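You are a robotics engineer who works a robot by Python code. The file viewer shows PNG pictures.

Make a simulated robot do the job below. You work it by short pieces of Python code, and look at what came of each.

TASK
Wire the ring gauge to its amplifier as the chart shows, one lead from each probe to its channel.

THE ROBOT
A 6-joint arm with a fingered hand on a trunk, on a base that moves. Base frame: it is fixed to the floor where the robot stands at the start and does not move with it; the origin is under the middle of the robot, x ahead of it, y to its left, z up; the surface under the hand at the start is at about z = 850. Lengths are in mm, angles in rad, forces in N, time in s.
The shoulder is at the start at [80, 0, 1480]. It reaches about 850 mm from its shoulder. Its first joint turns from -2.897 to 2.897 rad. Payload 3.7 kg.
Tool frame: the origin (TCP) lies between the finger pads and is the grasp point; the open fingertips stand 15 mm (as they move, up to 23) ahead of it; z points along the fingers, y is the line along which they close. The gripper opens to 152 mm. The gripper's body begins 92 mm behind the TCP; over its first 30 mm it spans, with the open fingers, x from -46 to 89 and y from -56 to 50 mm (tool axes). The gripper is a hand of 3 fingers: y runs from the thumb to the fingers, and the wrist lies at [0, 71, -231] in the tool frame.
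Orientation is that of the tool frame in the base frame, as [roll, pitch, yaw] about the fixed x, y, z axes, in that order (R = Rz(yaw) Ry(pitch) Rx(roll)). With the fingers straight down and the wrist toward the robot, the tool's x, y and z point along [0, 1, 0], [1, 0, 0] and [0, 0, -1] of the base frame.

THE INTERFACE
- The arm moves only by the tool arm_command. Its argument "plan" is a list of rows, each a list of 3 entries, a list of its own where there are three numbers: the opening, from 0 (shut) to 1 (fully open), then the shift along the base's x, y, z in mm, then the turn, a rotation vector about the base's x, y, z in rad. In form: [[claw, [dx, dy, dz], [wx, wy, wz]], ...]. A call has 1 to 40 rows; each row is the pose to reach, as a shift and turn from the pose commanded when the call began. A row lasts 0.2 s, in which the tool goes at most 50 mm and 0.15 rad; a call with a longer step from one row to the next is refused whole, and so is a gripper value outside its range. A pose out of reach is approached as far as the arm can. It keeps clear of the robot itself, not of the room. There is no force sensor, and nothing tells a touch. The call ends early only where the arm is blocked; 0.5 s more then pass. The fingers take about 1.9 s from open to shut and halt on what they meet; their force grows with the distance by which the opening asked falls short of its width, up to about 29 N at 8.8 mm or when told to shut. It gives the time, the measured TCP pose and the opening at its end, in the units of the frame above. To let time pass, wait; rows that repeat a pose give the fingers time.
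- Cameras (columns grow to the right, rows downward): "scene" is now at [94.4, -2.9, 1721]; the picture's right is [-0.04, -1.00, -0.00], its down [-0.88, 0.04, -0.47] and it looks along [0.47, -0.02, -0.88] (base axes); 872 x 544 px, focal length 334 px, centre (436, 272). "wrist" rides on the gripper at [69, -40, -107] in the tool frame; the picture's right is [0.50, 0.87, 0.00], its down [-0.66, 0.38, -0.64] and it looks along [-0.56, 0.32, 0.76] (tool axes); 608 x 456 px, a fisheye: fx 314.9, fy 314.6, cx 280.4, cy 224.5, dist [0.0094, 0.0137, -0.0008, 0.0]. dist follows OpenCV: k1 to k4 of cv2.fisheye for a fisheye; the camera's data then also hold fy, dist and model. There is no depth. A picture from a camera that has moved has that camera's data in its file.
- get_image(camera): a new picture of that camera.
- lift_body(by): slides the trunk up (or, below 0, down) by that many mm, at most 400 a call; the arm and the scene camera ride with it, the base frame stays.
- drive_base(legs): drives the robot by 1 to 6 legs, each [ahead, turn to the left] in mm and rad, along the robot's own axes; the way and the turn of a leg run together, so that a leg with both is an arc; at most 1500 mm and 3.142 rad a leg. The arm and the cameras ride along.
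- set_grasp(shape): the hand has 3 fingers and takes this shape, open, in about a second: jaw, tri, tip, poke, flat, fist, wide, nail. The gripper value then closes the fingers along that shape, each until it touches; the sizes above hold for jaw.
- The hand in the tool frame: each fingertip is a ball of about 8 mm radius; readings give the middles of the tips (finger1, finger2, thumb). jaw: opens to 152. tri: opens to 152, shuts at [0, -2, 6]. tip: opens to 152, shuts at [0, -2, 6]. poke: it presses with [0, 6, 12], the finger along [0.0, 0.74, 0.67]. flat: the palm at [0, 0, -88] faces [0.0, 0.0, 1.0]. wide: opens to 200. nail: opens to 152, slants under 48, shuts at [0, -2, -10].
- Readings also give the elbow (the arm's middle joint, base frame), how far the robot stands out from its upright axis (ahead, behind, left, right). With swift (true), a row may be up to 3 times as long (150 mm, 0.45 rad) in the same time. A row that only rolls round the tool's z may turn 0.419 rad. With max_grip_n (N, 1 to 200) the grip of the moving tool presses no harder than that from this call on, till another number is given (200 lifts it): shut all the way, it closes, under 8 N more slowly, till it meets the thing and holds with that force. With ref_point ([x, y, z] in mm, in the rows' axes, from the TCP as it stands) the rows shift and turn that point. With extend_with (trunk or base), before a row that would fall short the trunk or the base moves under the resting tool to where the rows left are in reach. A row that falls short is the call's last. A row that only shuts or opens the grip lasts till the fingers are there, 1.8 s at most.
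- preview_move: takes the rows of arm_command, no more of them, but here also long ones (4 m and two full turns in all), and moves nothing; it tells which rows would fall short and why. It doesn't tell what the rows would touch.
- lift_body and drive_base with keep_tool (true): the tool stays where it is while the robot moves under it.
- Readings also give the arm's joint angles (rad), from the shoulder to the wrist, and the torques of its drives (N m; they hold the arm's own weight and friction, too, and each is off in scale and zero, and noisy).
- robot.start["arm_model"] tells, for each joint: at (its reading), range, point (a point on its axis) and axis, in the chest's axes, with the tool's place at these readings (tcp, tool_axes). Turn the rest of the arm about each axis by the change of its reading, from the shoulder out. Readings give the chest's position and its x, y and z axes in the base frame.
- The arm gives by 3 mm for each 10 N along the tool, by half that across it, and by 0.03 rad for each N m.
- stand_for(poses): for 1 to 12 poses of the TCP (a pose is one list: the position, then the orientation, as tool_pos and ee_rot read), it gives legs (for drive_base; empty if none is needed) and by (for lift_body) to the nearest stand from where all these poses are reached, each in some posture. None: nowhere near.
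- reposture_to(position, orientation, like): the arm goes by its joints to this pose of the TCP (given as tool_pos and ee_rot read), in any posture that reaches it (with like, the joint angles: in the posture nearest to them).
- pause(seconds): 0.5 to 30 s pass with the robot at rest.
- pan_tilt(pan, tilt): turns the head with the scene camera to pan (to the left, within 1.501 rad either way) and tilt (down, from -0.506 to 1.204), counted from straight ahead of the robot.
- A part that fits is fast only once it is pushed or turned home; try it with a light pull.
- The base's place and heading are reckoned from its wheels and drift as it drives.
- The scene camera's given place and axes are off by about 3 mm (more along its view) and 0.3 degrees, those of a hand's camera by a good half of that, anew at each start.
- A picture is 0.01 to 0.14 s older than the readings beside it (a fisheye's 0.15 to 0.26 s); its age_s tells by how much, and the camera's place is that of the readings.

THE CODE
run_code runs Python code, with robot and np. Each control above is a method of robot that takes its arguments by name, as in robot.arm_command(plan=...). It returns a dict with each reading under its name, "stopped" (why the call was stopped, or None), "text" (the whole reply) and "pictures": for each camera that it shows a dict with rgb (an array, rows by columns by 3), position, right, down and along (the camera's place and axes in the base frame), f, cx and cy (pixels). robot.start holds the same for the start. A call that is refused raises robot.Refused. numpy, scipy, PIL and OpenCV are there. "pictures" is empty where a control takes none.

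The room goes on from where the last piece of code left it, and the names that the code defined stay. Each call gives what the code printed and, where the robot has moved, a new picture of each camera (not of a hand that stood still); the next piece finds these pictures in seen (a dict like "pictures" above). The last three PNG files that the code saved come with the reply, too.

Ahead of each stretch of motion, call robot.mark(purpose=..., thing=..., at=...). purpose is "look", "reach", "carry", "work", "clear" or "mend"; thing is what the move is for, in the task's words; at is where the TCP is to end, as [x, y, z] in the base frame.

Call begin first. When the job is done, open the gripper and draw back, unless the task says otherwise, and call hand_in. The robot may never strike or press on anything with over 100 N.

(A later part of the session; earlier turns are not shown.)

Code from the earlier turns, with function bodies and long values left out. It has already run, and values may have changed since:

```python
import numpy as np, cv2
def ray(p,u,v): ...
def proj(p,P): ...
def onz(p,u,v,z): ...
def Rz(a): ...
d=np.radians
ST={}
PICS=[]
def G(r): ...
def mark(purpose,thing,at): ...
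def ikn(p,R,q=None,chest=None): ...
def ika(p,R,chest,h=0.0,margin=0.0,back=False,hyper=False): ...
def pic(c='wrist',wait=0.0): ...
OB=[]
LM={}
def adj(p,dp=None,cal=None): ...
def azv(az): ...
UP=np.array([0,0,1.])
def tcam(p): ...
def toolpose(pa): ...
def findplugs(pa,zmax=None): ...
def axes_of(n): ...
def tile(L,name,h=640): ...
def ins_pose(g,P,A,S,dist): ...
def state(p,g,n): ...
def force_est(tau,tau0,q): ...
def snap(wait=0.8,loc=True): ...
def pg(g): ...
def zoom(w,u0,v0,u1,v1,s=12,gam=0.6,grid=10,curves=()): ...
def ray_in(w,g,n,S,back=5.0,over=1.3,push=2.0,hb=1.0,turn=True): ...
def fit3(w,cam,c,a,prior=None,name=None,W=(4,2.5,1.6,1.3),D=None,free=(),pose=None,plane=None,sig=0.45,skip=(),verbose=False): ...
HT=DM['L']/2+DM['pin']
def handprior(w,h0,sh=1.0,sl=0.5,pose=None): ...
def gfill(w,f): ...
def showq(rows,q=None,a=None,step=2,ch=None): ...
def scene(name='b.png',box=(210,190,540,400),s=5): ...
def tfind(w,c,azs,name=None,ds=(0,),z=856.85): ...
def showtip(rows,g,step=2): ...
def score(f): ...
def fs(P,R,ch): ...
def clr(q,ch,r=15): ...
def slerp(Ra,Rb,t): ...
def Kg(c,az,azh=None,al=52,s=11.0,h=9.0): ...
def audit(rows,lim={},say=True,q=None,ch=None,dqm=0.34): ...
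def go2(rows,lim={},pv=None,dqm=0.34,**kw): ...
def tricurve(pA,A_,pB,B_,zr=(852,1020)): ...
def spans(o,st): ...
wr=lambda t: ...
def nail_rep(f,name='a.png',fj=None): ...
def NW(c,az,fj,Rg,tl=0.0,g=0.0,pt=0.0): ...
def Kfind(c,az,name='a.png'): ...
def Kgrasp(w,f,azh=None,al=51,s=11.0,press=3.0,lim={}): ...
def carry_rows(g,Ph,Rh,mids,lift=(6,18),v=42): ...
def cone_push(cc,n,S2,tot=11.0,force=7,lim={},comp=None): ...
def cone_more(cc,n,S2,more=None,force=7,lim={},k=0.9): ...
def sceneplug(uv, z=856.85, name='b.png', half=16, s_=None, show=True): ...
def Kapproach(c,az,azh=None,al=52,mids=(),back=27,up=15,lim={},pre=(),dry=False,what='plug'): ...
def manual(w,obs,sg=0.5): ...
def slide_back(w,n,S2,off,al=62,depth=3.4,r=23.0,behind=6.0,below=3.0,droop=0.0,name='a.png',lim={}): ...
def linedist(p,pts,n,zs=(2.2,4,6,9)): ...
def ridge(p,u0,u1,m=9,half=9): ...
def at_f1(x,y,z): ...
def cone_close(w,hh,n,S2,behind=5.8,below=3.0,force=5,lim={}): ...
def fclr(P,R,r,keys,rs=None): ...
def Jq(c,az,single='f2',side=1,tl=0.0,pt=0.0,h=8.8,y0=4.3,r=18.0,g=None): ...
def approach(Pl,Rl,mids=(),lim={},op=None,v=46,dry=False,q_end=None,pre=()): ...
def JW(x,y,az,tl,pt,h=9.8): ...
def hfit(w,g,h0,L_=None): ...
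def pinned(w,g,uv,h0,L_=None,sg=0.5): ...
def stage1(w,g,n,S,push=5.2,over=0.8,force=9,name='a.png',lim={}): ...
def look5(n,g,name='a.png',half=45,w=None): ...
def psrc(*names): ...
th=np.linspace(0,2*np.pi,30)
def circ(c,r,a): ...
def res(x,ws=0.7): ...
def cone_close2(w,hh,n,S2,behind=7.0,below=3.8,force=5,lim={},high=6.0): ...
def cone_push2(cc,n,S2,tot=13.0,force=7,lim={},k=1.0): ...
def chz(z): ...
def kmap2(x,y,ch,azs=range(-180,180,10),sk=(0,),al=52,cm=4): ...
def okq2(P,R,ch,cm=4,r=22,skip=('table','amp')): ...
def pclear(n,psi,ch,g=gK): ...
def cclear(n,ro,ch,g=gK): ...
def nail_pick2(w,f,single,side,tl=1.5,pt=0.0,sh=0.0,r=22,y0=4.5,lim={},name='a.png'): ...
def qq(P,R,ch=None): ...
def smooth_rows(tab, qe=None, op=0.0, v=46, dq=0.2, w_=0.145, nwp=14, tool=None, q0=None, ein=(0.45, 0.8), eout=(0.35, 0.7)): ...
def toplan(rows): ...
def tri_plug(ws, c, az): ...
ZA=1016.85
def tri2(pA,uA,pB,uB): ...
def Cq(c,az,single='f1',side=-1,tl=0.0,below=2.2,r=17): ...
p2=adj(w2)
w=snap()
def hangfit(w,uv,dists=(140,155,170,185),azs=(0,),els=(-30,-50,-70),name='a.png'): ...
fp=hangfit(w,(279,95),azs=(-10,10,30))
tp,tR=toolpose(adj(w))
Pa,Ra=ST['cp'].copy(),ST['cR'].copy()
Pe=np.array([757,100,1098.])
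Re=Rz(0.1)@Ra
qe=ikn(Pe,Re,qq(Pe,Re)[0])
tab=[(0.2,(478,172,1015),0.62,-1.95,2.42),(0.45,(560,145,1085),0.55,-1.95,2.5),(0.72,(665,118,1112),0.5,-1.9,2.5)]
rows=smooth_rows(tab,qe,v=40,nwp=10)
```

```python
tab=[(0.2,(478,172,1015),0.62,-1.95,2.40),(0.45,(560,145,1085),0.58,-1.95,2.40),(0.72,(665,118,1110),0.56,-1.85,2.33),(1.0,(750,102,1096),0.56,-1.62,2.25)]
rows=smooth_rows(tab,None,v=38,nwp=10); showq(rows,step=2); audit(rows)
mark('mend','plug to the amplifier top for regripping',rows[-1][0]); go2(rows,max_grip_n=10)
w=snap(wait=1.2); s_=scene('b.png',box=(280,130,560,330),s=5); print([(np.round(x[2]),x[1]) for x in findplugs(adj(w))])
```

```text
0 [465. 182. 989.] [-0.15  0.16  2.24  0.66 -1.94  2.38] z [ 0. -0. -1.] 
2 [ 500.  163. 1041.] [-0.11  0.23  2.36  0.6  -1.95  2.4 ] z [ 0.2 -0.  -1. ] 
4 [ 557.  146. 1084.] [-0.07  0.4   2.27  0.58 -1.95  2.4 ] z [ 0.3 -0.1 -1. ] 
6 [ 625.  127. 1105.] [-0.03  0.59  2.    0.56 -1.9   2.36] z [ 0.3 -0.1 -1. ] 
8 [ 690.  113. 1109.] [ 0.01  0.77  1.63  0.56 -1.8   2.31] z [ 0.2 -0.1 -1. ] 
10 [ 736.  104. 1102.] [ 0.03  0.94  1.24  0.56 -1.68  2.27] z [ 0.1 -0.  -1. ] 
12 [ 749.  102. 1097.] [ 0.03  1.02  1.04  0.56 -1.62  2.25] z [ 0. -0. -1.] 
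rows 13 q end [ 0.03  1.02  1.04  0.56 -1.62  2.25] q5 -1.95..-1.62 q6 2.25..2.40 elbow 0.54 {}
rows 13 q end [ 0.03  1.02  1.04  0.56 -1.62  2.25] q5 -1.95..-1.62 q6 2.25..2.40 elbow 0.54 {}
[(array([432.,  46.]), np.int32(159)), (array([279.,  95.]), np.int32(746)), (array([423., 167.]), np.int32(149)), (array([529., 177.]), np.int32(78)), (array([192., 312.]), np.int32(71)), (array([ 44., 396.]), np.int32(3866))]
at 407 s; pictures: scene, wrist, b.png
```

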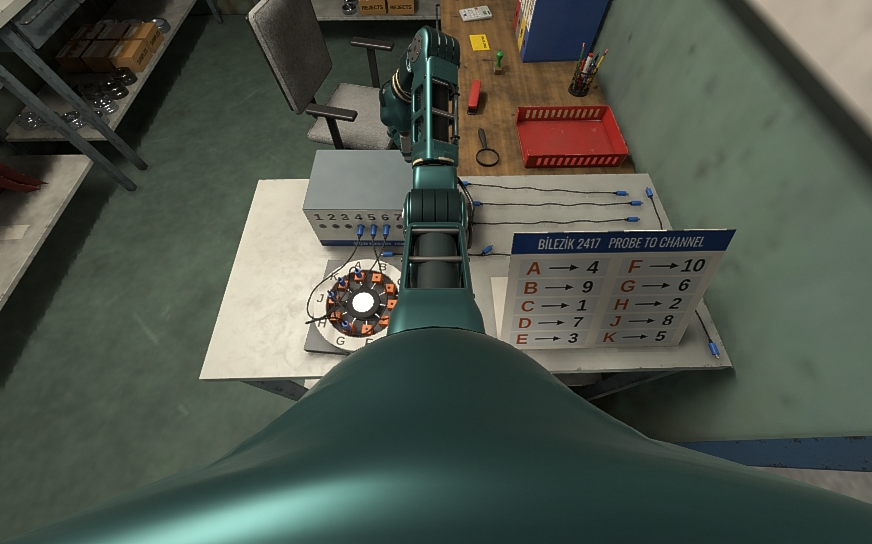

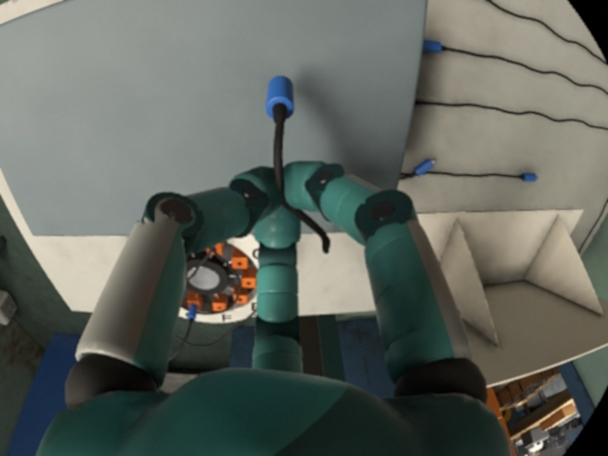

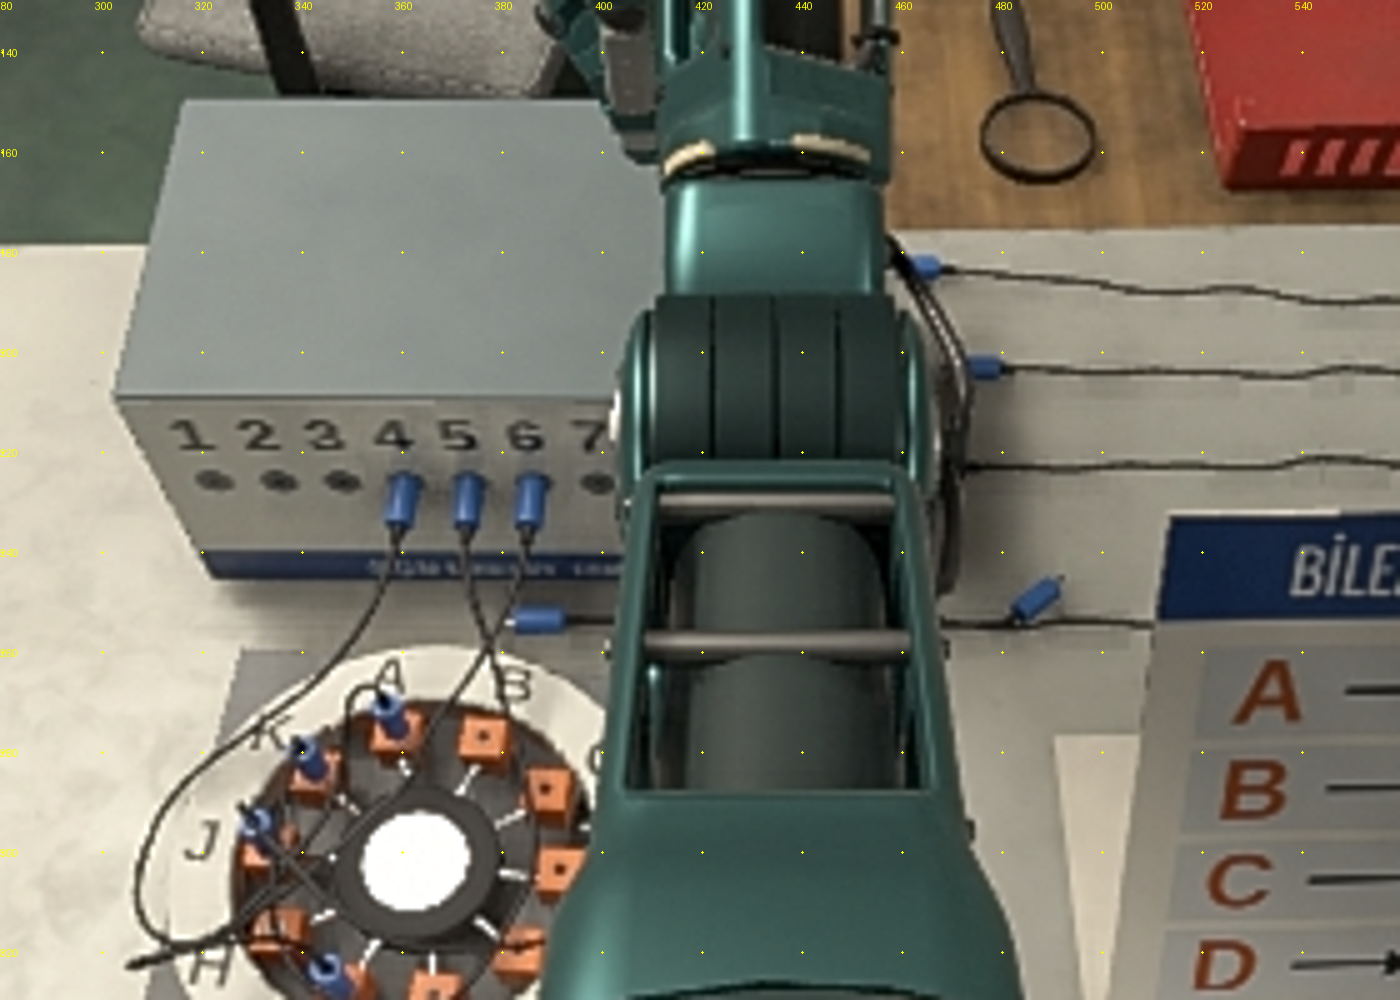

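```python
fp=hangfit(w,(279,95),dists=(150,165),azs=(10,),els=(-70,)); tp,tR=toolpose(adj(w)); tipw=fp['c']+fp['a']*HT; print(tp,'tip',tipw,tipw-tp)
u_=(tipw-tp)*[1,1,0]; u_/=np.linalg.norm(u_); Pa,Ra=ST['cp'].copy(),ST['cR'].copy(); print(np.degrees(np.arctan2(u_[1],u_[0])))
rows=[(np.r_[(Pa-u_*b)[:2],z],Ra,0.0) for b,z in ((3,1086),(13,1073),(26,1057),(38,1042),(46,1031))]
go2(rows,{'amp':0},max_grip_n=10); w=snap(); print([(np.round(x[2]),x[1]) for x in findplugs(adj(w))])
```

```text
70.7 [ 782.45   98.45 1051.58] az -12 el -78 0.24
70.7 [ 782.4    98.45 1051.35] az -12 el -78 0.24
[ 747.57  102.86 1098.74] tip [ 787.06   97.46 1029.43] [ 39.48  -5.41 -69.31]
-7.797740490095751
rows 5 q end [ 0.02  0.78  1.29  0.56 -1.63  2.27] q5 -1.63..-1.61 q6 2.25..2.27 elbow 1.16 {'amp': (6, 27, 4)}
[(array([290.,  43.]), np.int32(2385)), (array([462., 157.]), np.int32(59)), (array([567., 173.]), np.int32(99)), (array([179., 330.]), np.int32(130))]
at 409 s; pictures: scene, wrist, a.png
```

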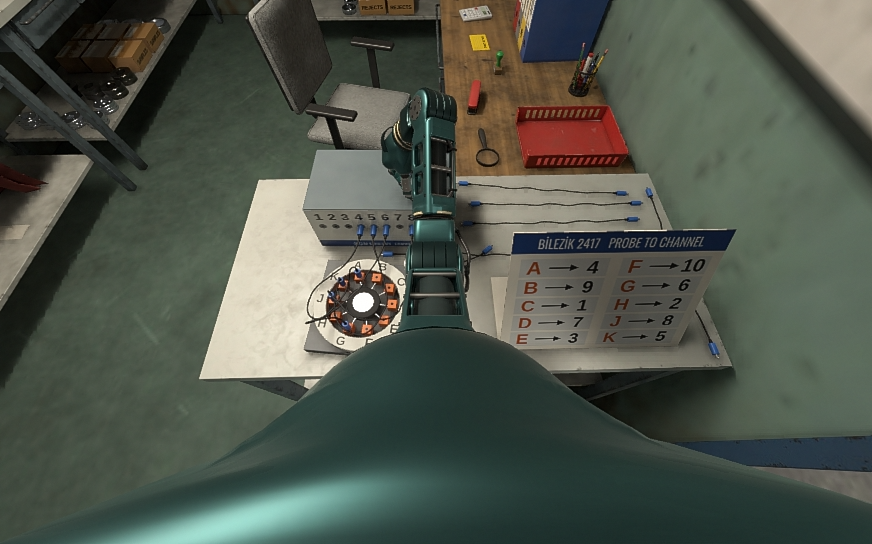

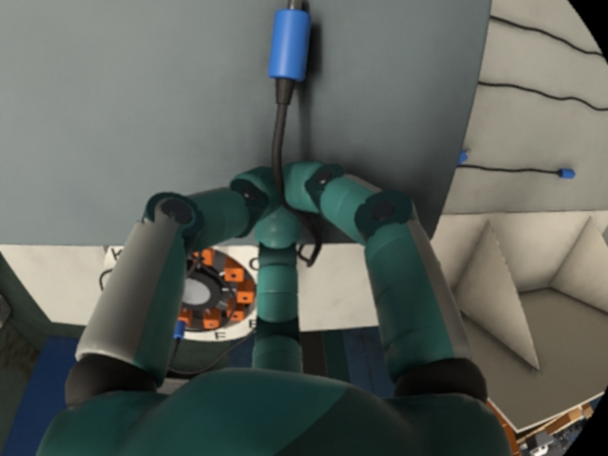

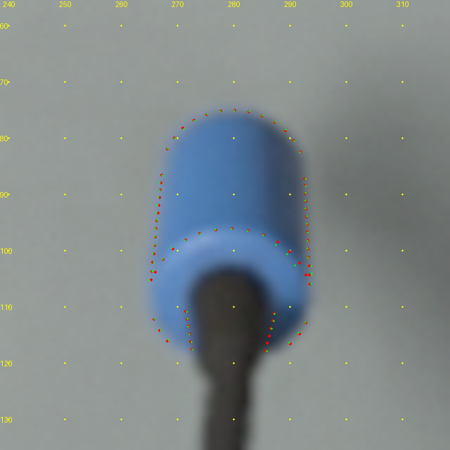

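```python
f=tfind(w,onz(adj(w),290,43,ZA),(-20,-10,0),None,ds=(-3,0,3),z=ZA); print(f['c'],f['az'],f['rms'])
Pa,Ra=ST['cp'].copy(),ST['cR'].copy()
pre=[(Pa,Ra,G(14)),(Pa,Ra,G(21)),(Pa+UP*6,Ra,G(23)),(Pa+UP*20,Ra,G(23))]
Pk,Rk=Kg(f['c'],f['az']+5,None,49); Pl=Pk-Rk[:,2]*27+UP*17
rows=approach(Pl,Rk,mids=[(0.5,(725,102,1068),G(22))],pre=pre,dry=True,lim={'amp':0})
mark('reach','plug on the amplifier top',Pk); go2(rows,{'amp':0},max_grip_n=29); w=snap(wait=1.0); print([(np.round(x[2]),x[1],np.round(onz(adj(w),*x[2],ZA))) for x in findplugs(adj(w))])
```

```text
[ 766.84   97.99 1016.85] -8.74443795912476 0.52
0 [ 703.  108. 1031.] [ 0.03  0.78  1.29  0.56 -1.63  2.26] z [ 0. -0. -1.] 
2 [ 703.  108. 1037.] [ 0.03  0.79  1.3   0.56 -1.65  2.27] z [ 0. -0. -1.] 
4 [ 705.  108. 1052.] [ 0.02  0.79  1.36  0.56 -1.68  2.25] z [ 0.1 -0.  -1. ] 
6 [ 712.  105. 1061.] [ 0.02  0.74  1.48  0.57 -1.69  2.07] z [ 0.2 -0.1 -1. ] 
8 [ 720.  102. 1069.] [ 0.01  0.68  1.59  0.57 -1.69  1.84] z [ 0.4 -0.1 -0.9] 
10 [ 727.  102. 1066.] [ 0.02  0.64  1.62  0.58 -1.7   1.59] z [ 0.5 -0.1 -0.8] 
12 [ 736.  100. 1063.] [ 0.03  0.6   1.63  0.59 -1.72  1.31] z [ 0.6 -0.1 -0.8] 
14 [ 743.   99. 1065.] [ 0.05  0.58  1.63  0.6  -1.73  1.07] z [ 0.7 -0.1 -0.7] 
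15 [ 745.   99. 1066.] [ 0.05  0.58  1.63  0.6  -1.73  1.02] z [ 0.8 -0.  -0.7] 
rows 16 q end [ 0.05  0.58  1.63  0.6  -1.73  1.02] q5 -1.73..-1.63 q6 1.02..2.29 elbow 0.96 {'amp': (6, 27, 0)}
rows 16 q end [ 0.05  0.58  1.63  0.6  -1.73  1.02] q5 -1.73..-1.63 q6 1.02..2.29 elbow 0.96 {'amp': (6, 27, 0)}
[(array([249., 156.]), np.int32(158), array([ 775.,  103., 1017.])), (array([  6., 239.]), np.int32(333), array([ 659.,  174., 1017.])), (array([ 68., 301.]), np.int32(51), array([ 652.,  133., 1017.])), (array([387., 364.]), np.int32(28), array([ 746., -205., 1017.]))]
at 414 s; pictures: scene, wrist
```

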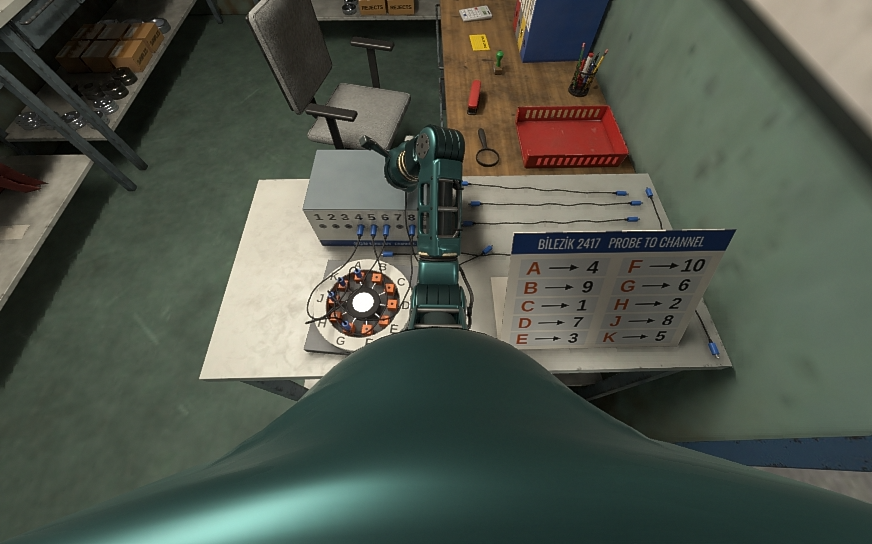

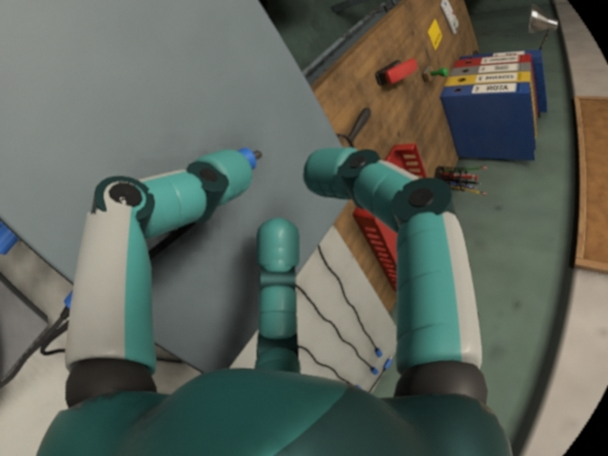

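```python
L_=[]; f=tfind(w,(766,105),(-20,-12,-4),L_,ds=(-3,0,3),z=ZA); print(f); L_.append(zoom(w,140,130,280,270,s=4,gam=0.6)); tile(L_,'a.png',h=560)
print([np.round(onz(adj(w),u,v,1013),1) for u,v in ((190,225),(170,240),(153,256))],onz(adj(w),258,154,ZA))
```

```text
{'c': array([ 761.39,  107.4 , 1016.85]), 'a': array([ 0.92, -0.39,  0.  ]), 'n': 25, 'inl': 20.24088535214997, 'rms': 0.3, 'az': -22.971680376842787, 'sd': array([0.5, 1.8])}
[array([ 721.9,  102.9, 1013. ]), array([ 708.4,  106.9, 1013. ]), array([ 696.1,  109.2, 1013. ])] [ 780.37   99.24 1016.85]
at 414 s; pictures: a.png
```

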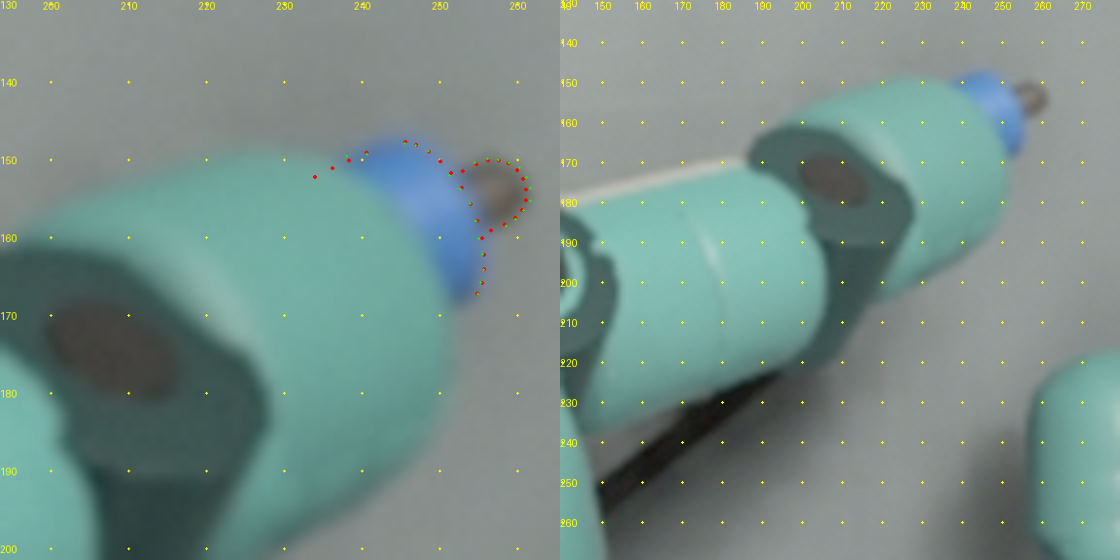

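```python
Pk,Rk=Kg(f['c'],f['az']+2,None,48.5); Pl=Pk-Rk[:,2]*14+UP*11
rows=approach(Pl,Rk,dry=True,lim={'amp':0}); go2(rows,{'amp':0},max_grip_n=29); w,f=Kfind(f['c'],f['az'])
```

```text
0 [ 746.  100. 1063.] [ 0.04  0.58  1.63  0.57 -1.7   1.06] z [ 0.7 -0.1 -0.7] 
2 [ 750.  106. 1055.] [-0.04  0.56  1.62  0.45 -1.6   1.22] z [ 0.7 -0.2 -0.7] 
4 [ 750.  111. 1052.] [-0.08  0.56  1.62  0.37 -1.54  1.32] z [ 0.7 -0.3 -0.7] 
rows 5 q end [-0.08  0.56  1.62  0.37 -1.54  1.32] q5 -1.70..-1.54 q6 1.06..1.32 elbow 0.94 {'amp': (21, 22, 4)}
rows 5 q end [-0.08  0.56  1.62  0.37 -1.54  1.32] q5 -1.70..-1.54 q6 1.06..1.32 elbow 0.94 {'amp': (21, 22, 4)}
{'c': array([ 761.8 ,  107.63, 1016.85]), 'a': array([ 0.91, -0.42,  0.  ]), 'n': 38, 'inl': 31.47344374305357, 'rms': 0.37, 'az': -25.107373000834254, 'sd': array([0.2, 0.5])} cmd-tool [ 0.81 -0.23 -0.7 ]
at 415 s; pictures: scene, wrist, a.png
```

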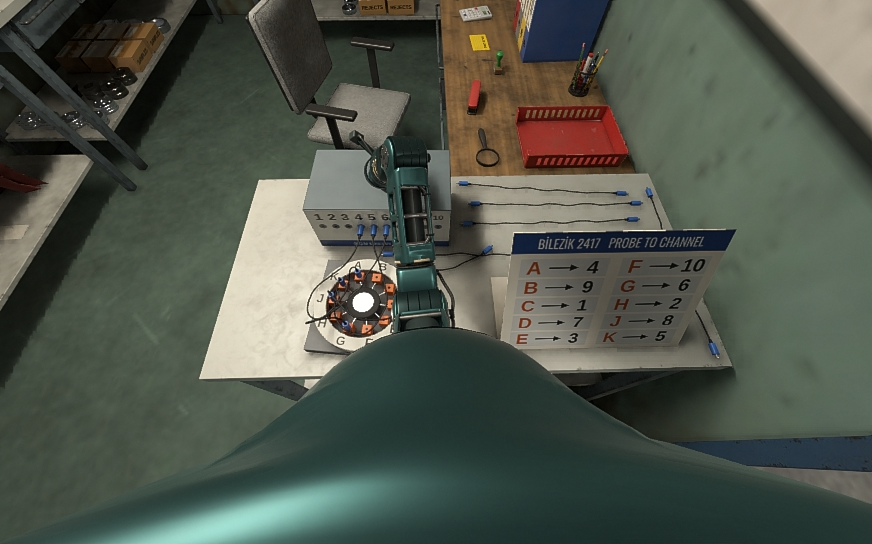

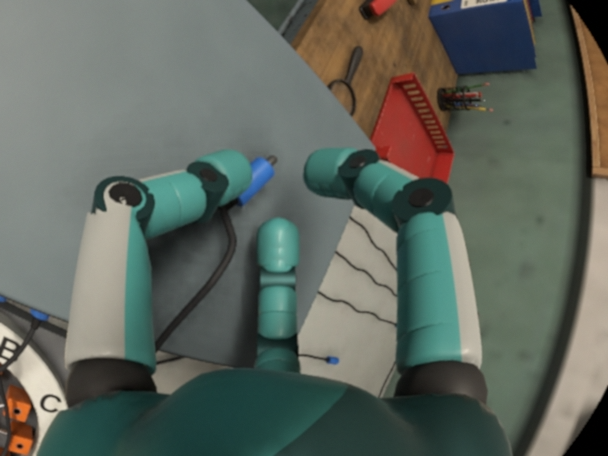

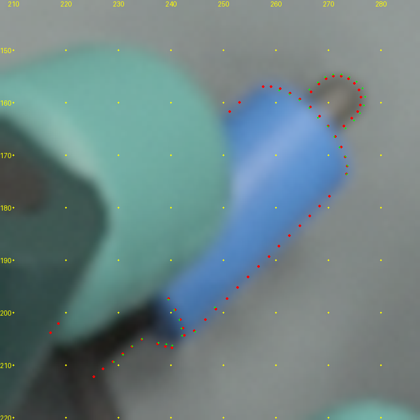

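```python
w,f2,g=Kgrasp(w,f,None,48.5,11.0,press=3.5,lim={'amp':-12}); print(w['tips'].ravel(),g['alpha'])
```

```text
rows 6 q end [-0.1   0.55  1.51  0.32 -1.41  1.36] q5 -1.48..-1.41 q6 1.36..1.38 elbow 0.94 {'amp': (-3, 22, 4)}
cmd-tool [ 0.77 -0.97 -2.36] c [ 762.16  108.98 1016.85] az -23.9 n 34 rms 0.39 fingers [  4.84  -1.25  15.74  -2.88 -13.08   1.99  -3.28  11.99   2.49] s=9.8 h=2.2
[  6.7   4.3   1.5 -12.5   7.2   4.9  -0.3 -14.7   4.1] 48.5
at 417 s; pictures: scene, wrist, a.png
```

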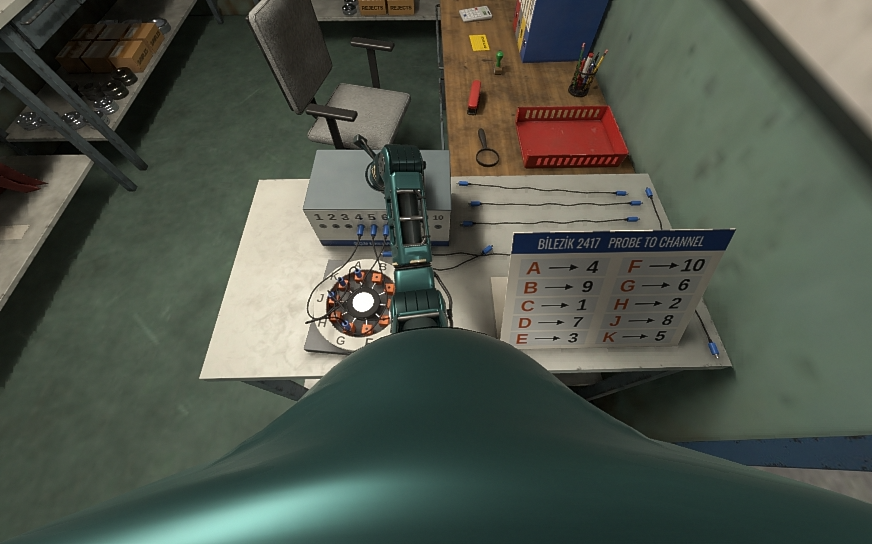

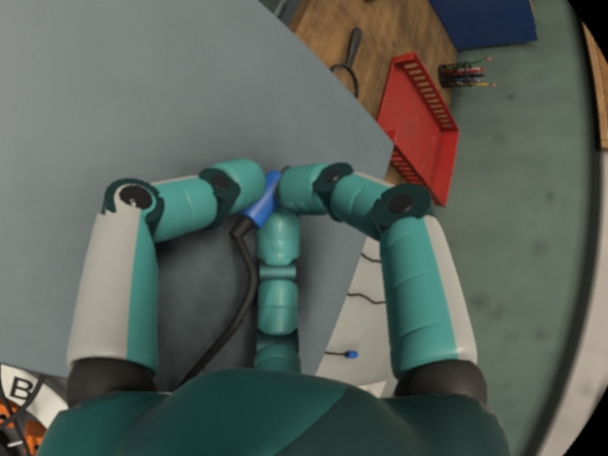

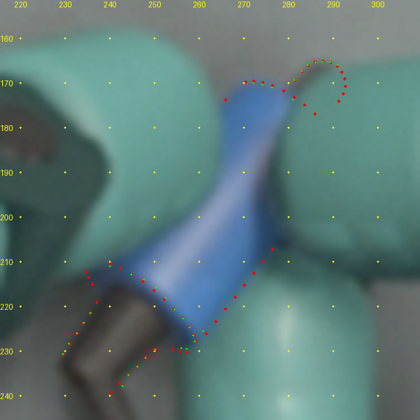

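```python
wA_=[p for p in PICS if p['rgb'].shape[0]==456 and abs(p['tcp'][0]-541)<6 and p['tcp'][2]>945][-1]; wB_=[p for p in PICS if p['rgb'].shape[0]==456 and abs(p['tcp'][0]-459)<4 and abs(p['tcp'][2]-975)<4][-1]
KA=[(215,109),(240,120),(262,131),(285,142),(300,149),(312,155)]; KB=[(421,0),(417,35),(411,65),(403,98),(394,125),(383,158)]
Tk=tricurve(adj(wA_),KA,p2,KB,zr=(885,960)); print(np.round(Tk-np.r_[LM['B'],0],1))
n='B'; S=azv(d(-96)); Ph,Rh=ins_pose(g,LM[n]+[0,8,0],-UP,S,11); print('fingers',np.round(w['tips']@Rh.T+Ph-LM[n],1))
rows=carry_rows(g,Ph,Rh,[(0.12,(745,100,1055)),(0.42,(650,110,1075)),(0.75,(560,165,1030)),(0.95,(544,208,950))],v=46); showtip(rows,g); audit(rows,{'amp':-3})
```

```text
[[ 42.5  -3.1  36.3  22.1]
 [ 30.2  -7.   32.3   0.2]
 [ 18.7 -10.7  29.3   0. ]
 [  6.1 -14.2  24.8   0.6]
 [ -2.4 -16.8  21.8   0.1]
 [-10.  -18.6  18.8   0.5]]
fingers [[ -2.7  -7.6  28.6]
 [-13.2   7.3  36.3]
 [ 11.7   4.4  36.7]]
0 [ 783.   99. 1020.] [-0.1   0.57  1.52  0.32 -1.42  1.36] az -24 el 0
2 [ 770.   99. 1042.] [-0.09  0.53  1.65  0.35 -1.45  1.43] az -26 el 0
4 [ 727.  100. 1062.] [-0.06  0.39  1.92  0.44 -1.41  1.61] az -31 el 0
6 [ 682.  102. 1080.] [-0.01  0.26  2.14  0.54 -1.37  1.81] az -36 el -6
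8 [ 638.  115. 1067.] [ 0.03  0.16  2.26  0.63 -1.33  2.  ] az -37 el -16
10 [ 597.  134. 1041.] [ 0.06  0.06  2.31  0.73 -1.29  2.18] az -37 el -29
12 [ 564.  159. 1029.] [ 0.09 -0.01  2.34  0.82 -1.26  2.36] az -34 el -41
14 [ 554.  184. 1015.] [ 0.11 -0.    2.27  0.9  -1.22  2.52] az -29 el -54
16 [548. 201. 974.] [ 0.11  0.02  2.09  0.95 -1.2   2.63] az -27 el -68
18 [543. 210. 931.] [ 0.13  0.05  1.89  0.99 -1.19  2.71] az -24 el -82
20 [543. 210. 907.] [ 0.15  0.09  1.75  1.01 -1.18  2.75] az -147 el -90
rows 21 q end [ 0.15  0.09  1.75  1.01 -1.18  2.75] q5 -1.46..-1.18 q6 1.36..2.75 elbow 0.37 {'amp': (3, 22, 0), 'ring': (15, 18, 20), 'plugs': (23, 34, 20)}
at 417 s; pictures: none, as the robot has not moved
```

```python
for azh in range(-80,-10,10):
    P,R=Kg((643,-92,856.85),-50,azh,49); s=[q for q in ika(P,R,ST['chest'],ST['h'],margin=0.03) if abs(q[3])<2 and q[2]>0.2]
    print(azh,[(np.round(q,2),clr(q,ST['chest'],22)) for q in s])
mark('carry','plug to probe B',Ph); go2(rows,{'amp':-3},max_grip_n=8); g0=g; w,g=look5(n,g); print(w['tips'].ravel())
```

```text
-80 [(array([ 0.06,  0.35,  1.26, -0.27, -0.92,  2.18]), {'amp': (-19, 32), 'table': (16, 24)})]
-70 [(array([ 0.11,  0.29,  1.36, -0.08, -0.92,  1.9 ]), {'amp': (-10, 35), 'table': (16, 24)})]
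-60 [(array([ 0.17,  0.24,  1.43,  0.11, -0.94,  1.6 ]), {'amp': (-13, 35), 'table': (16, 24)})]
-50 [(array([ 0.24,  0.21,  1.47,  0.3 , -1.01,  1.32]), {'amp': (-8, 35), 'table': (16, 24)})]
-40 [(array([ 0.32,  0.2 ,  1.48,  0.46, -1.1 ,  1.05]), {'amp': (-4, 34), 'chart': (1, 13), 'table': (16, 24)})]
-30 [(array([ 0.4 ,  0.21,  1.47,  0.58, -1.22,  0.81]), {'amp': (5, 34), 'chart': (-28, 13), 'table': (16, 24)})]
-20 [(array([ 0.47,  0.25,  1.42,  0.67, -1.35,  0.6 ]), {'amp': (19, 34), 'chart': (-43, 13), 'table': (16, 24)})]
rows 21 q end [ 0.15  0.09  1.75  1.01 -1.18  2.75] q5 -1.46..-1.18 q6 1.36..2.75 elbow 0.37 {'amp': (3, 22, 0), 'ring': (15, 18, 20), 'plugs': (23, 34, 20)}
lm ['B']
scores [(38.7, 47), (38.3, 43), (36.9, 43), (34.6, 46), (34.5, 46), (34.2, 46)]
c [-5.9  -4.83 11.31] a [0.63 0.28 0.73] tip [ 8.17  1.46 27.57] rms 0.43 48 alpha 46.5 fing [  6.65  -1.78  17.83  -4.65 -12.87   5.24  -3.27  12.35   3.36]
   sd [0.7 1.1]
tip: depth -8.36  right -10.17  down/near -0.22 | tilt 2.0 -3.1 deg | cmd-tool [ 1.8  -0.72  0.78]
[  8.7   5.1   4.  -11.4   7.2   5.   -0.2 -15.5   6. ]
at 422 s; pictures: scene, wrist, a.png
```

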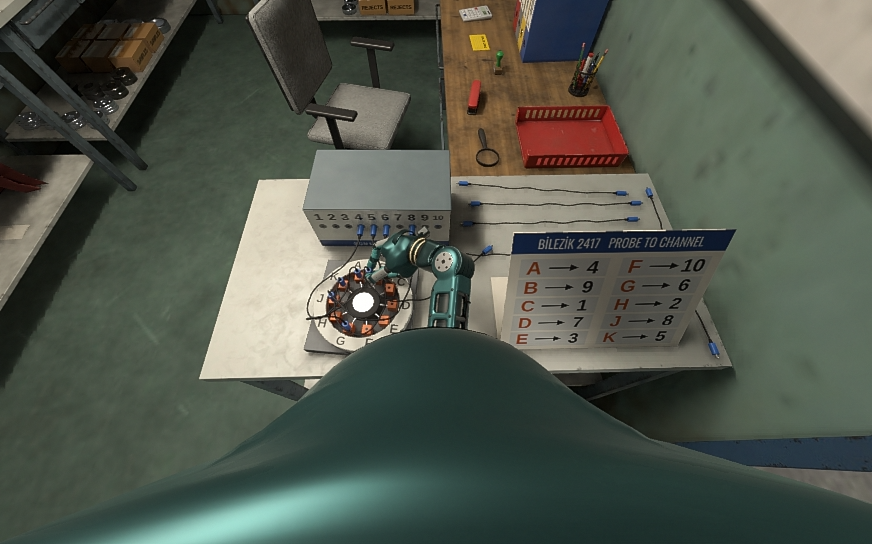

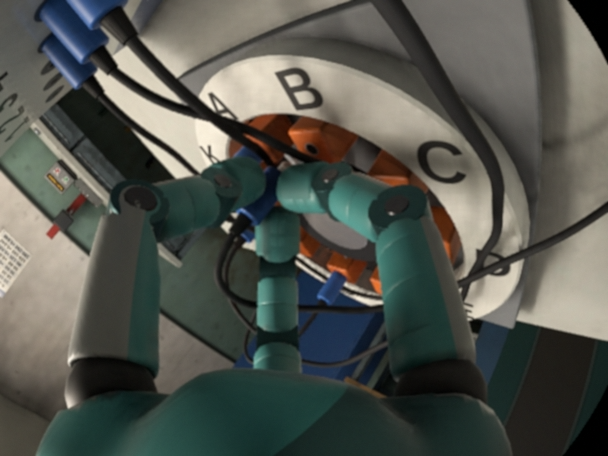

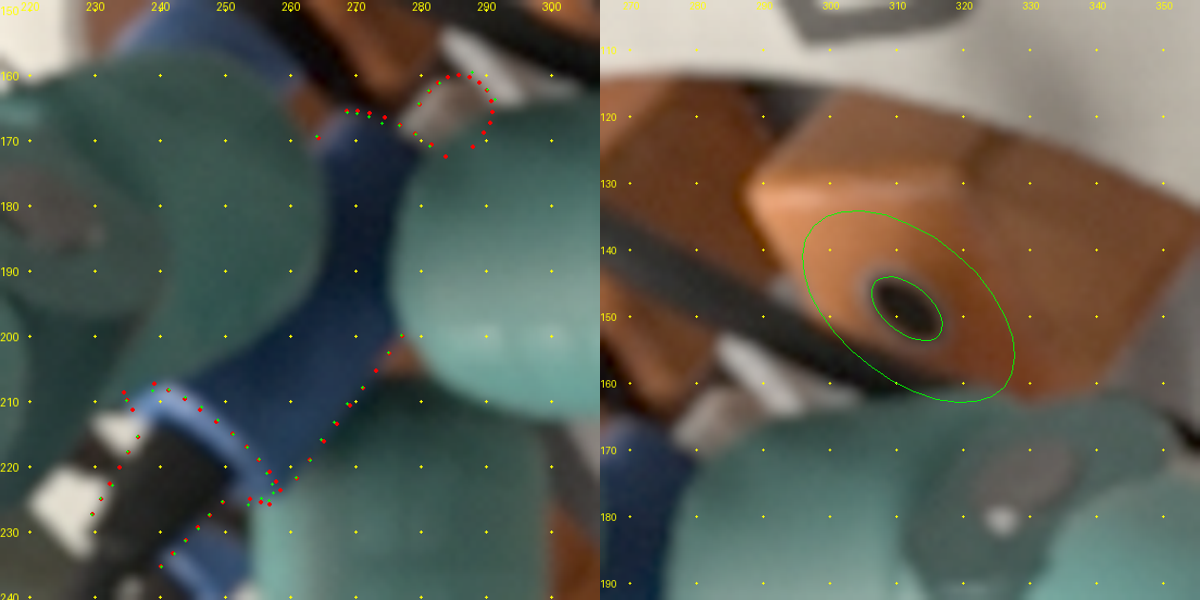

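```python
def stage_rep(g,n,tau0,off,name='a.png',wait=0.6):
    w=snap(wait=wait); tp,tR=toolpose(adj(w)); L_=[]; ax,ay,nn=axes_of(n); M=np.stack([-nn,ax,ay],1)
    print('lm',[o[1] for o in OB if o[0] is w],'force',force_est(ST['r']['joint torques'],tau0,ST['q'])@M,'lag',(ST['cp']-tp-off)@M,'tips',w['tips'].ravel())
    h0=g.get('h',2.6)+0.8; o=[]
    for dc in (0,-1.5,-3):
        pr=lambda c,a:np.r_[handprior(w,h0,1.2,0.6)(c,a),(a-g['a'])/0.06]
        o.append(fit3(w,tcam(w),g['c']+g['a']*dc,g['a'],prior=pr,W=(4,2.5,1.5),skip=('pin','ball')))
    f_=max(o,key=score); gg=gfill(w,fit3(w,tcam(w),f_['c'],f_['a'],prior=pr,W=(2,1.4),skip=('pin','ball'),name=L_)); gg['h']=g.get('h',2.6); pg(gg); print('slip %.1f'%((gg['c']-g['c'])@g['a'])); state(w,gg,n)
    m=proj(adj(w),LM[n]); th=np.linspace(0,2*np.pi,30)
    L_.append(zoom(w,m[0]-40,m[1]-40,m[0]+40,m[1]+40,s=6,gam=0.5,curves=[(proj(adj(w),[LM[n]+3*(ax*np.cos(t)+ay*np.sin(t)) for t in th]),(0,255,0))])); tile(L_,name,h=480)
    return w,gg
g['h']=3.2
rr=ray_in(w,g,n,S,back=4.0,over=0.6,push=1.5)[-5:]; P0,Rc,op=rr[0]; Pa=ST['cp'].copy(); tau0=ST['r']['joint torques']; off=ST['cp']-toolpose(adj(w))[0]
print(P0-Pa)
P1=np.r_[Pa[:2],P0[2]+2.0]; rows=[(P1+UP*2,slerp(ST['cR'],Rc,0.6),op),(P1+(P0-P1)*[0.15,0.15,0],Rc,op),(P1+(P0-P1)*[0.65,0.65,0.1],Rc,op),(P0+UP*0.8,Rc,op)]+rr[1:]
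mark('work','plug into probe B',rows[-1][0]); go2(rows,{'amp':-9,'ring':-7,'plugs':0},pv=False,max_grip_n=8); w,gg=stage_rep(g,n,tau0,off)
```

```text
ray [-0.38  0.81 -0.45] turn [2.  3.1 0.2]
[  2.75 -14.33  -8.4 ]
rows 8 q end [ 0.19  0.12  1.66  1.05 -1.21  2.72] q5 -1.22..-1.19 q6 2.72..2.75 elbow 0.49 {'amp': (25, 34, 3), 'gauge': (26, 18, 7), 'ring': (2, 18, 7), 'plugs': (13, 34, 1)}
lm [] force [1.77 0.32 0.76] lag [ 1.87 -1.4   0.26] tips [  8.2   3.7   2.2 -11.4   7.2   5.   -0.2 -15.    5.5]
c [-6.65 -5.51 11.08] a [0.63 0.26 0.73] tip [ 7.54  0.3  27.42] rms 0.51 44 alpha 46.8 fing [  5.31  -1.04  18.84  -4.15 -13.05   5.78  -2.45  11.72   4.42]
slip -0.8
tip: depth 0.62  right 0.30  down/near -0.86 | tilt -0.2 -1.2 deg | cmd-tool [ 1.54  0.67 -1.1 ]
at 425 s; pictures: scene, wrist, a.png
```

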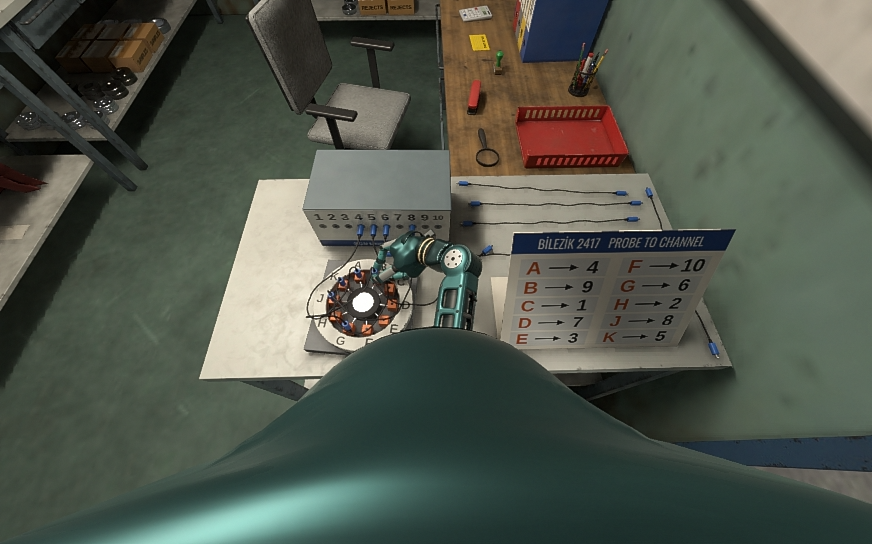

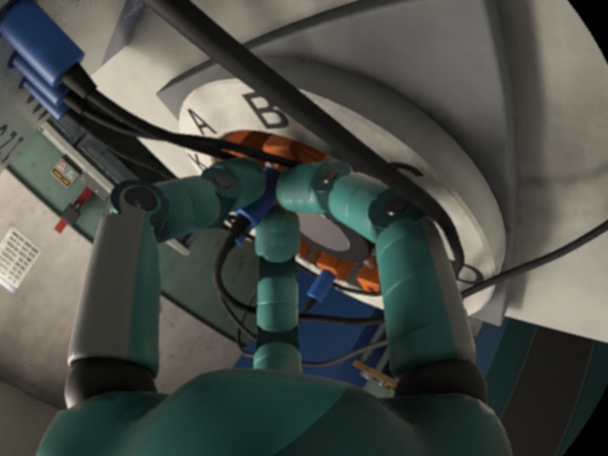

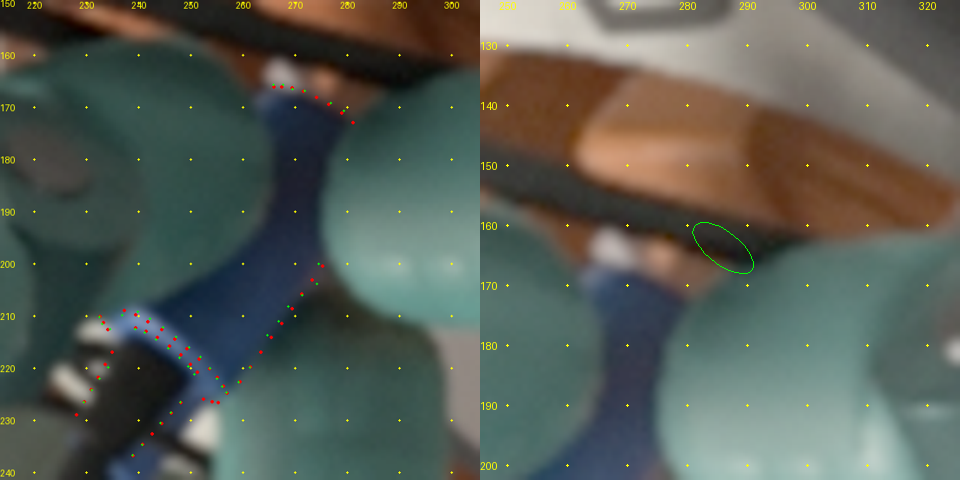

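```python
wl=[p for p in PICS if p['rgb'].shape[0]==456][-2]; print(wl.get('dp'),w.get('dp')); 
def carry_dp(w,wl,pts,z,say=True):
    # align w to wl by matching patches around table-plane points
    import cv2
    w['dp']=np.array(wl['dp']).copy(); res=[]
    for (u,v),zz in zip(pts,z):
        X0=onz(adj(wl),u,v,zz); gx=np.arange(-9,9.01,0.3); GX,GY=np.meshgrid(gx,gx); X=X0+np.stack([GX.ravel(),GY.ravel(),0*GX.ravel()],1)
        def patch(p,X):
            m=proj(adj(p),X).astype(np.float32); return cv2.remap(p['rgb'].astype(np.float32).mean(2),m[:,0].reshape(GX.shape),m[:,1].reshape(GX.shape),cv2.INTER_LINEAR)
        A_=patch(wl,X); A_=(A_-A_.mean())/A_.std(); best=(-9,0,0)
        for dx in np.arange(-2.4,2.41,0.2):
            for dy in np.arange(-2.4,2.41,0.2):
                B_=patch(w,X+[dx,dy,0]); c=(A_*(B_-B_.mean())).mean()/B_.std()
                if c>best[0]: best=(c,dx,dy)
        res.append(best)
        if say: print(np.round(X0,1),np.round(best,2))
    return res
carry_dp(w,wl,[(300,90),(292,128)],[894,896.2])
tc=tcam(w); ball=proj(tc,gg['c']+gg['a']*(HT-2.55)); state(w,gg,n); m=proj(adj(w),LM[n]); print('ball',ball,'hole',m)
zoom(w,255,140,315,190,s=18,gam=0.35,grid=5,curves=[(proj(adj(w),circ(LM[n],2.4,UP)),(0,255,0)),(ball+5.4*np.stack([np.cos(th),np.sin(th)],1),(255,0,0))]).save('a.png')
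```

```text
[-1.64 -0.15  0.17  0.    0.    0.  ] None
[572.3 187.5 894. ] [ 0.95 -1.8   1.  ]
[557.  204.9 896.2] [ 0.88 -1.2   0.  ]
tip: depth 0.40  right 0.49  down/near 0.93 | tilt -0.3 -1.1 deg | cmd-tool [ 3.31  0.87 -1.32]
ball [283.25 165.41] hole [283.87 161.02]
at 425 s; pictures: a.png
```

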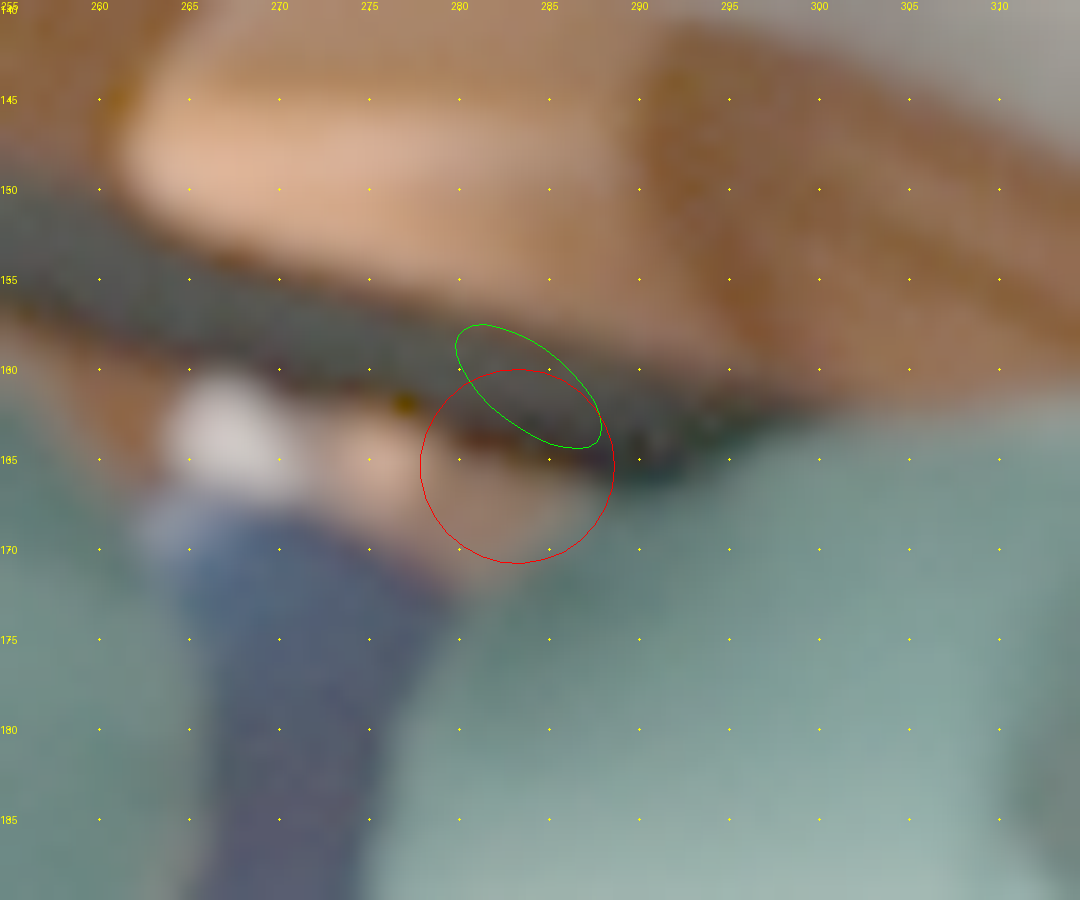

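```python
w.pop('dp'); Pa,Ra=ST['cp'].copy(),ST['cR'].copy(); e=np.array([-0.9,1.1,0])
go2([(Pa+e*0.8,Ra,op),(Pa+e-UP*0.5,Ra,op),(Pa+e-UP*2.0,Ra,op)],{'amp':-9,'ring':-7,'plugs':0},pv=False,max_grip_n=8); w,gg=stage_rep(g,n,tau0,off); carry_dp(w,wl,[(300,90),(292,128)],[894,896.2]); w.pop('dp')
```

```text
rows 3 q end [ 0.18  0.12  1.65  1.05 -1.2   2.72] q5 -1.21..-1.20 q6 2.72..2.72 elbow 0.50 {'amp': (28, 34, 0), 'gauge': (24, 18, 2), 'ring': (0, 18, 2), 'plugs': (14, 34, 2)}
lm [] force [ 2.78 -0.4   1.68] lag [ 2.21 -0.35 -0.38] tips [  2.6   2.6   0.5 -11.2   6.9   4.8   0.4 -13.9   5.1]
c [-6.69 -4.28  9.36] a [0.59 0.32 0.75] tip [ 6.42  2.86 26.06] rms 0.46 29 alpha 48.2 fing [  1.03  -1.33  14.47  -2.47 -11.89   4.3   -2.09  11.92   3.83]
slip -1.8
tip: depth 1.29  right -1.02  down/near 3.46 | tilt -1.9 2.9 deg | cmd-tool [ 2.18 -0.38 -1.44]
[572.3 187.5 894. ] [ 0.77 -2.4   2.4 ]
[557.  204.9 896.2] [ 0.98 -2.2   2.2 ]
at 426 s; pictures: scene, wrist, a.png
```

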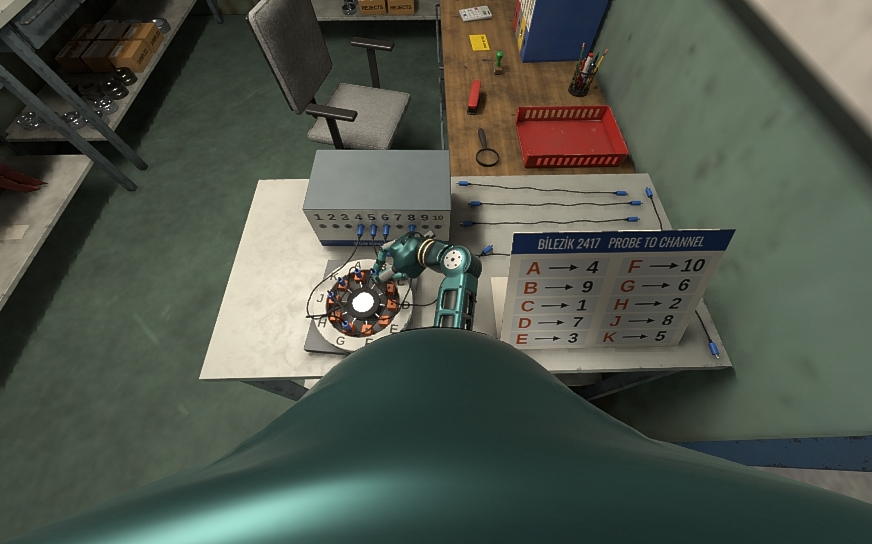

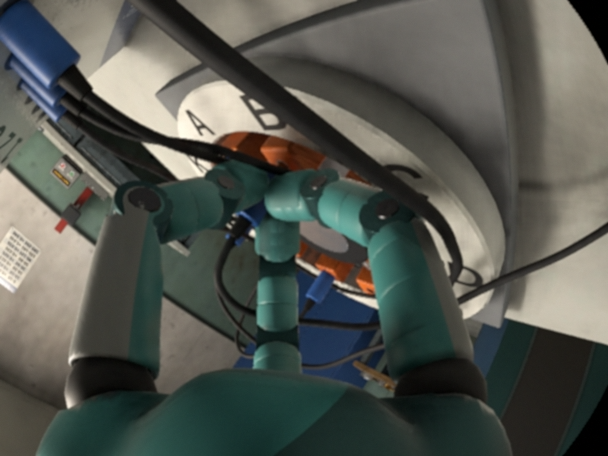

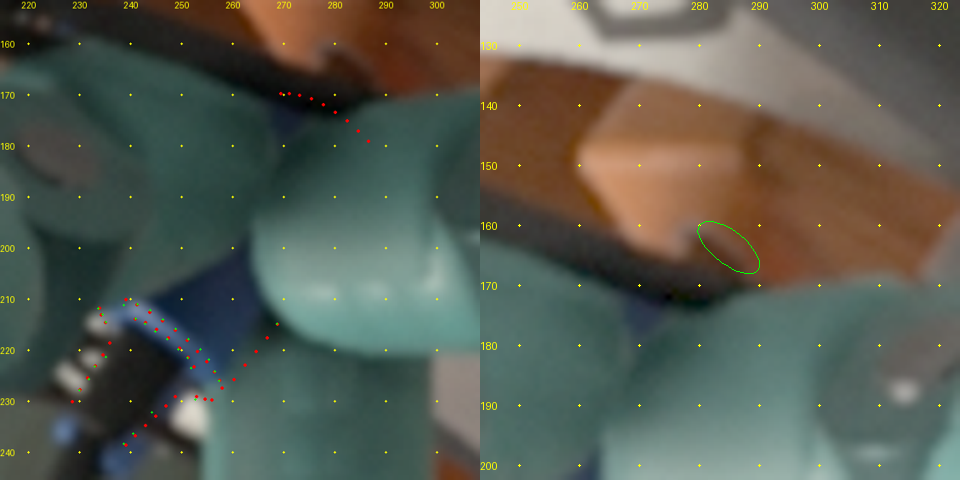

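```python
w5=snap(wait=0.3); print(w5['tips'].ravel())
I=((w['rgb'].astype(float)+w5['rgb'])/2).astype(np.uint8); wm=dict(w); wm['rgb']=I
tile([zoom(wm,255,142,305,192,s=15,gam=0.38,grid=5),zoom(wl,283,127,333,177,s=15,gam=0.38,grid=5)],'a.png',h=750)
s_=pic('scene',wait=0.2); sp=[p for p in PICS if p['rgb'].shape[0]==544][-2]
tile([zoom(wm,205,185,285,265,s=9,gam=0.45),zoom(s_,355,252,395,292,s=18,gam=0.6,grid=5)],'b.png',h=720)
```

```text
[  2.6   2.6   0.5 -11.2   6.9   4.8   0.4 -13.9   5.1]
at 426 s; pictures: a.png, b.png
```

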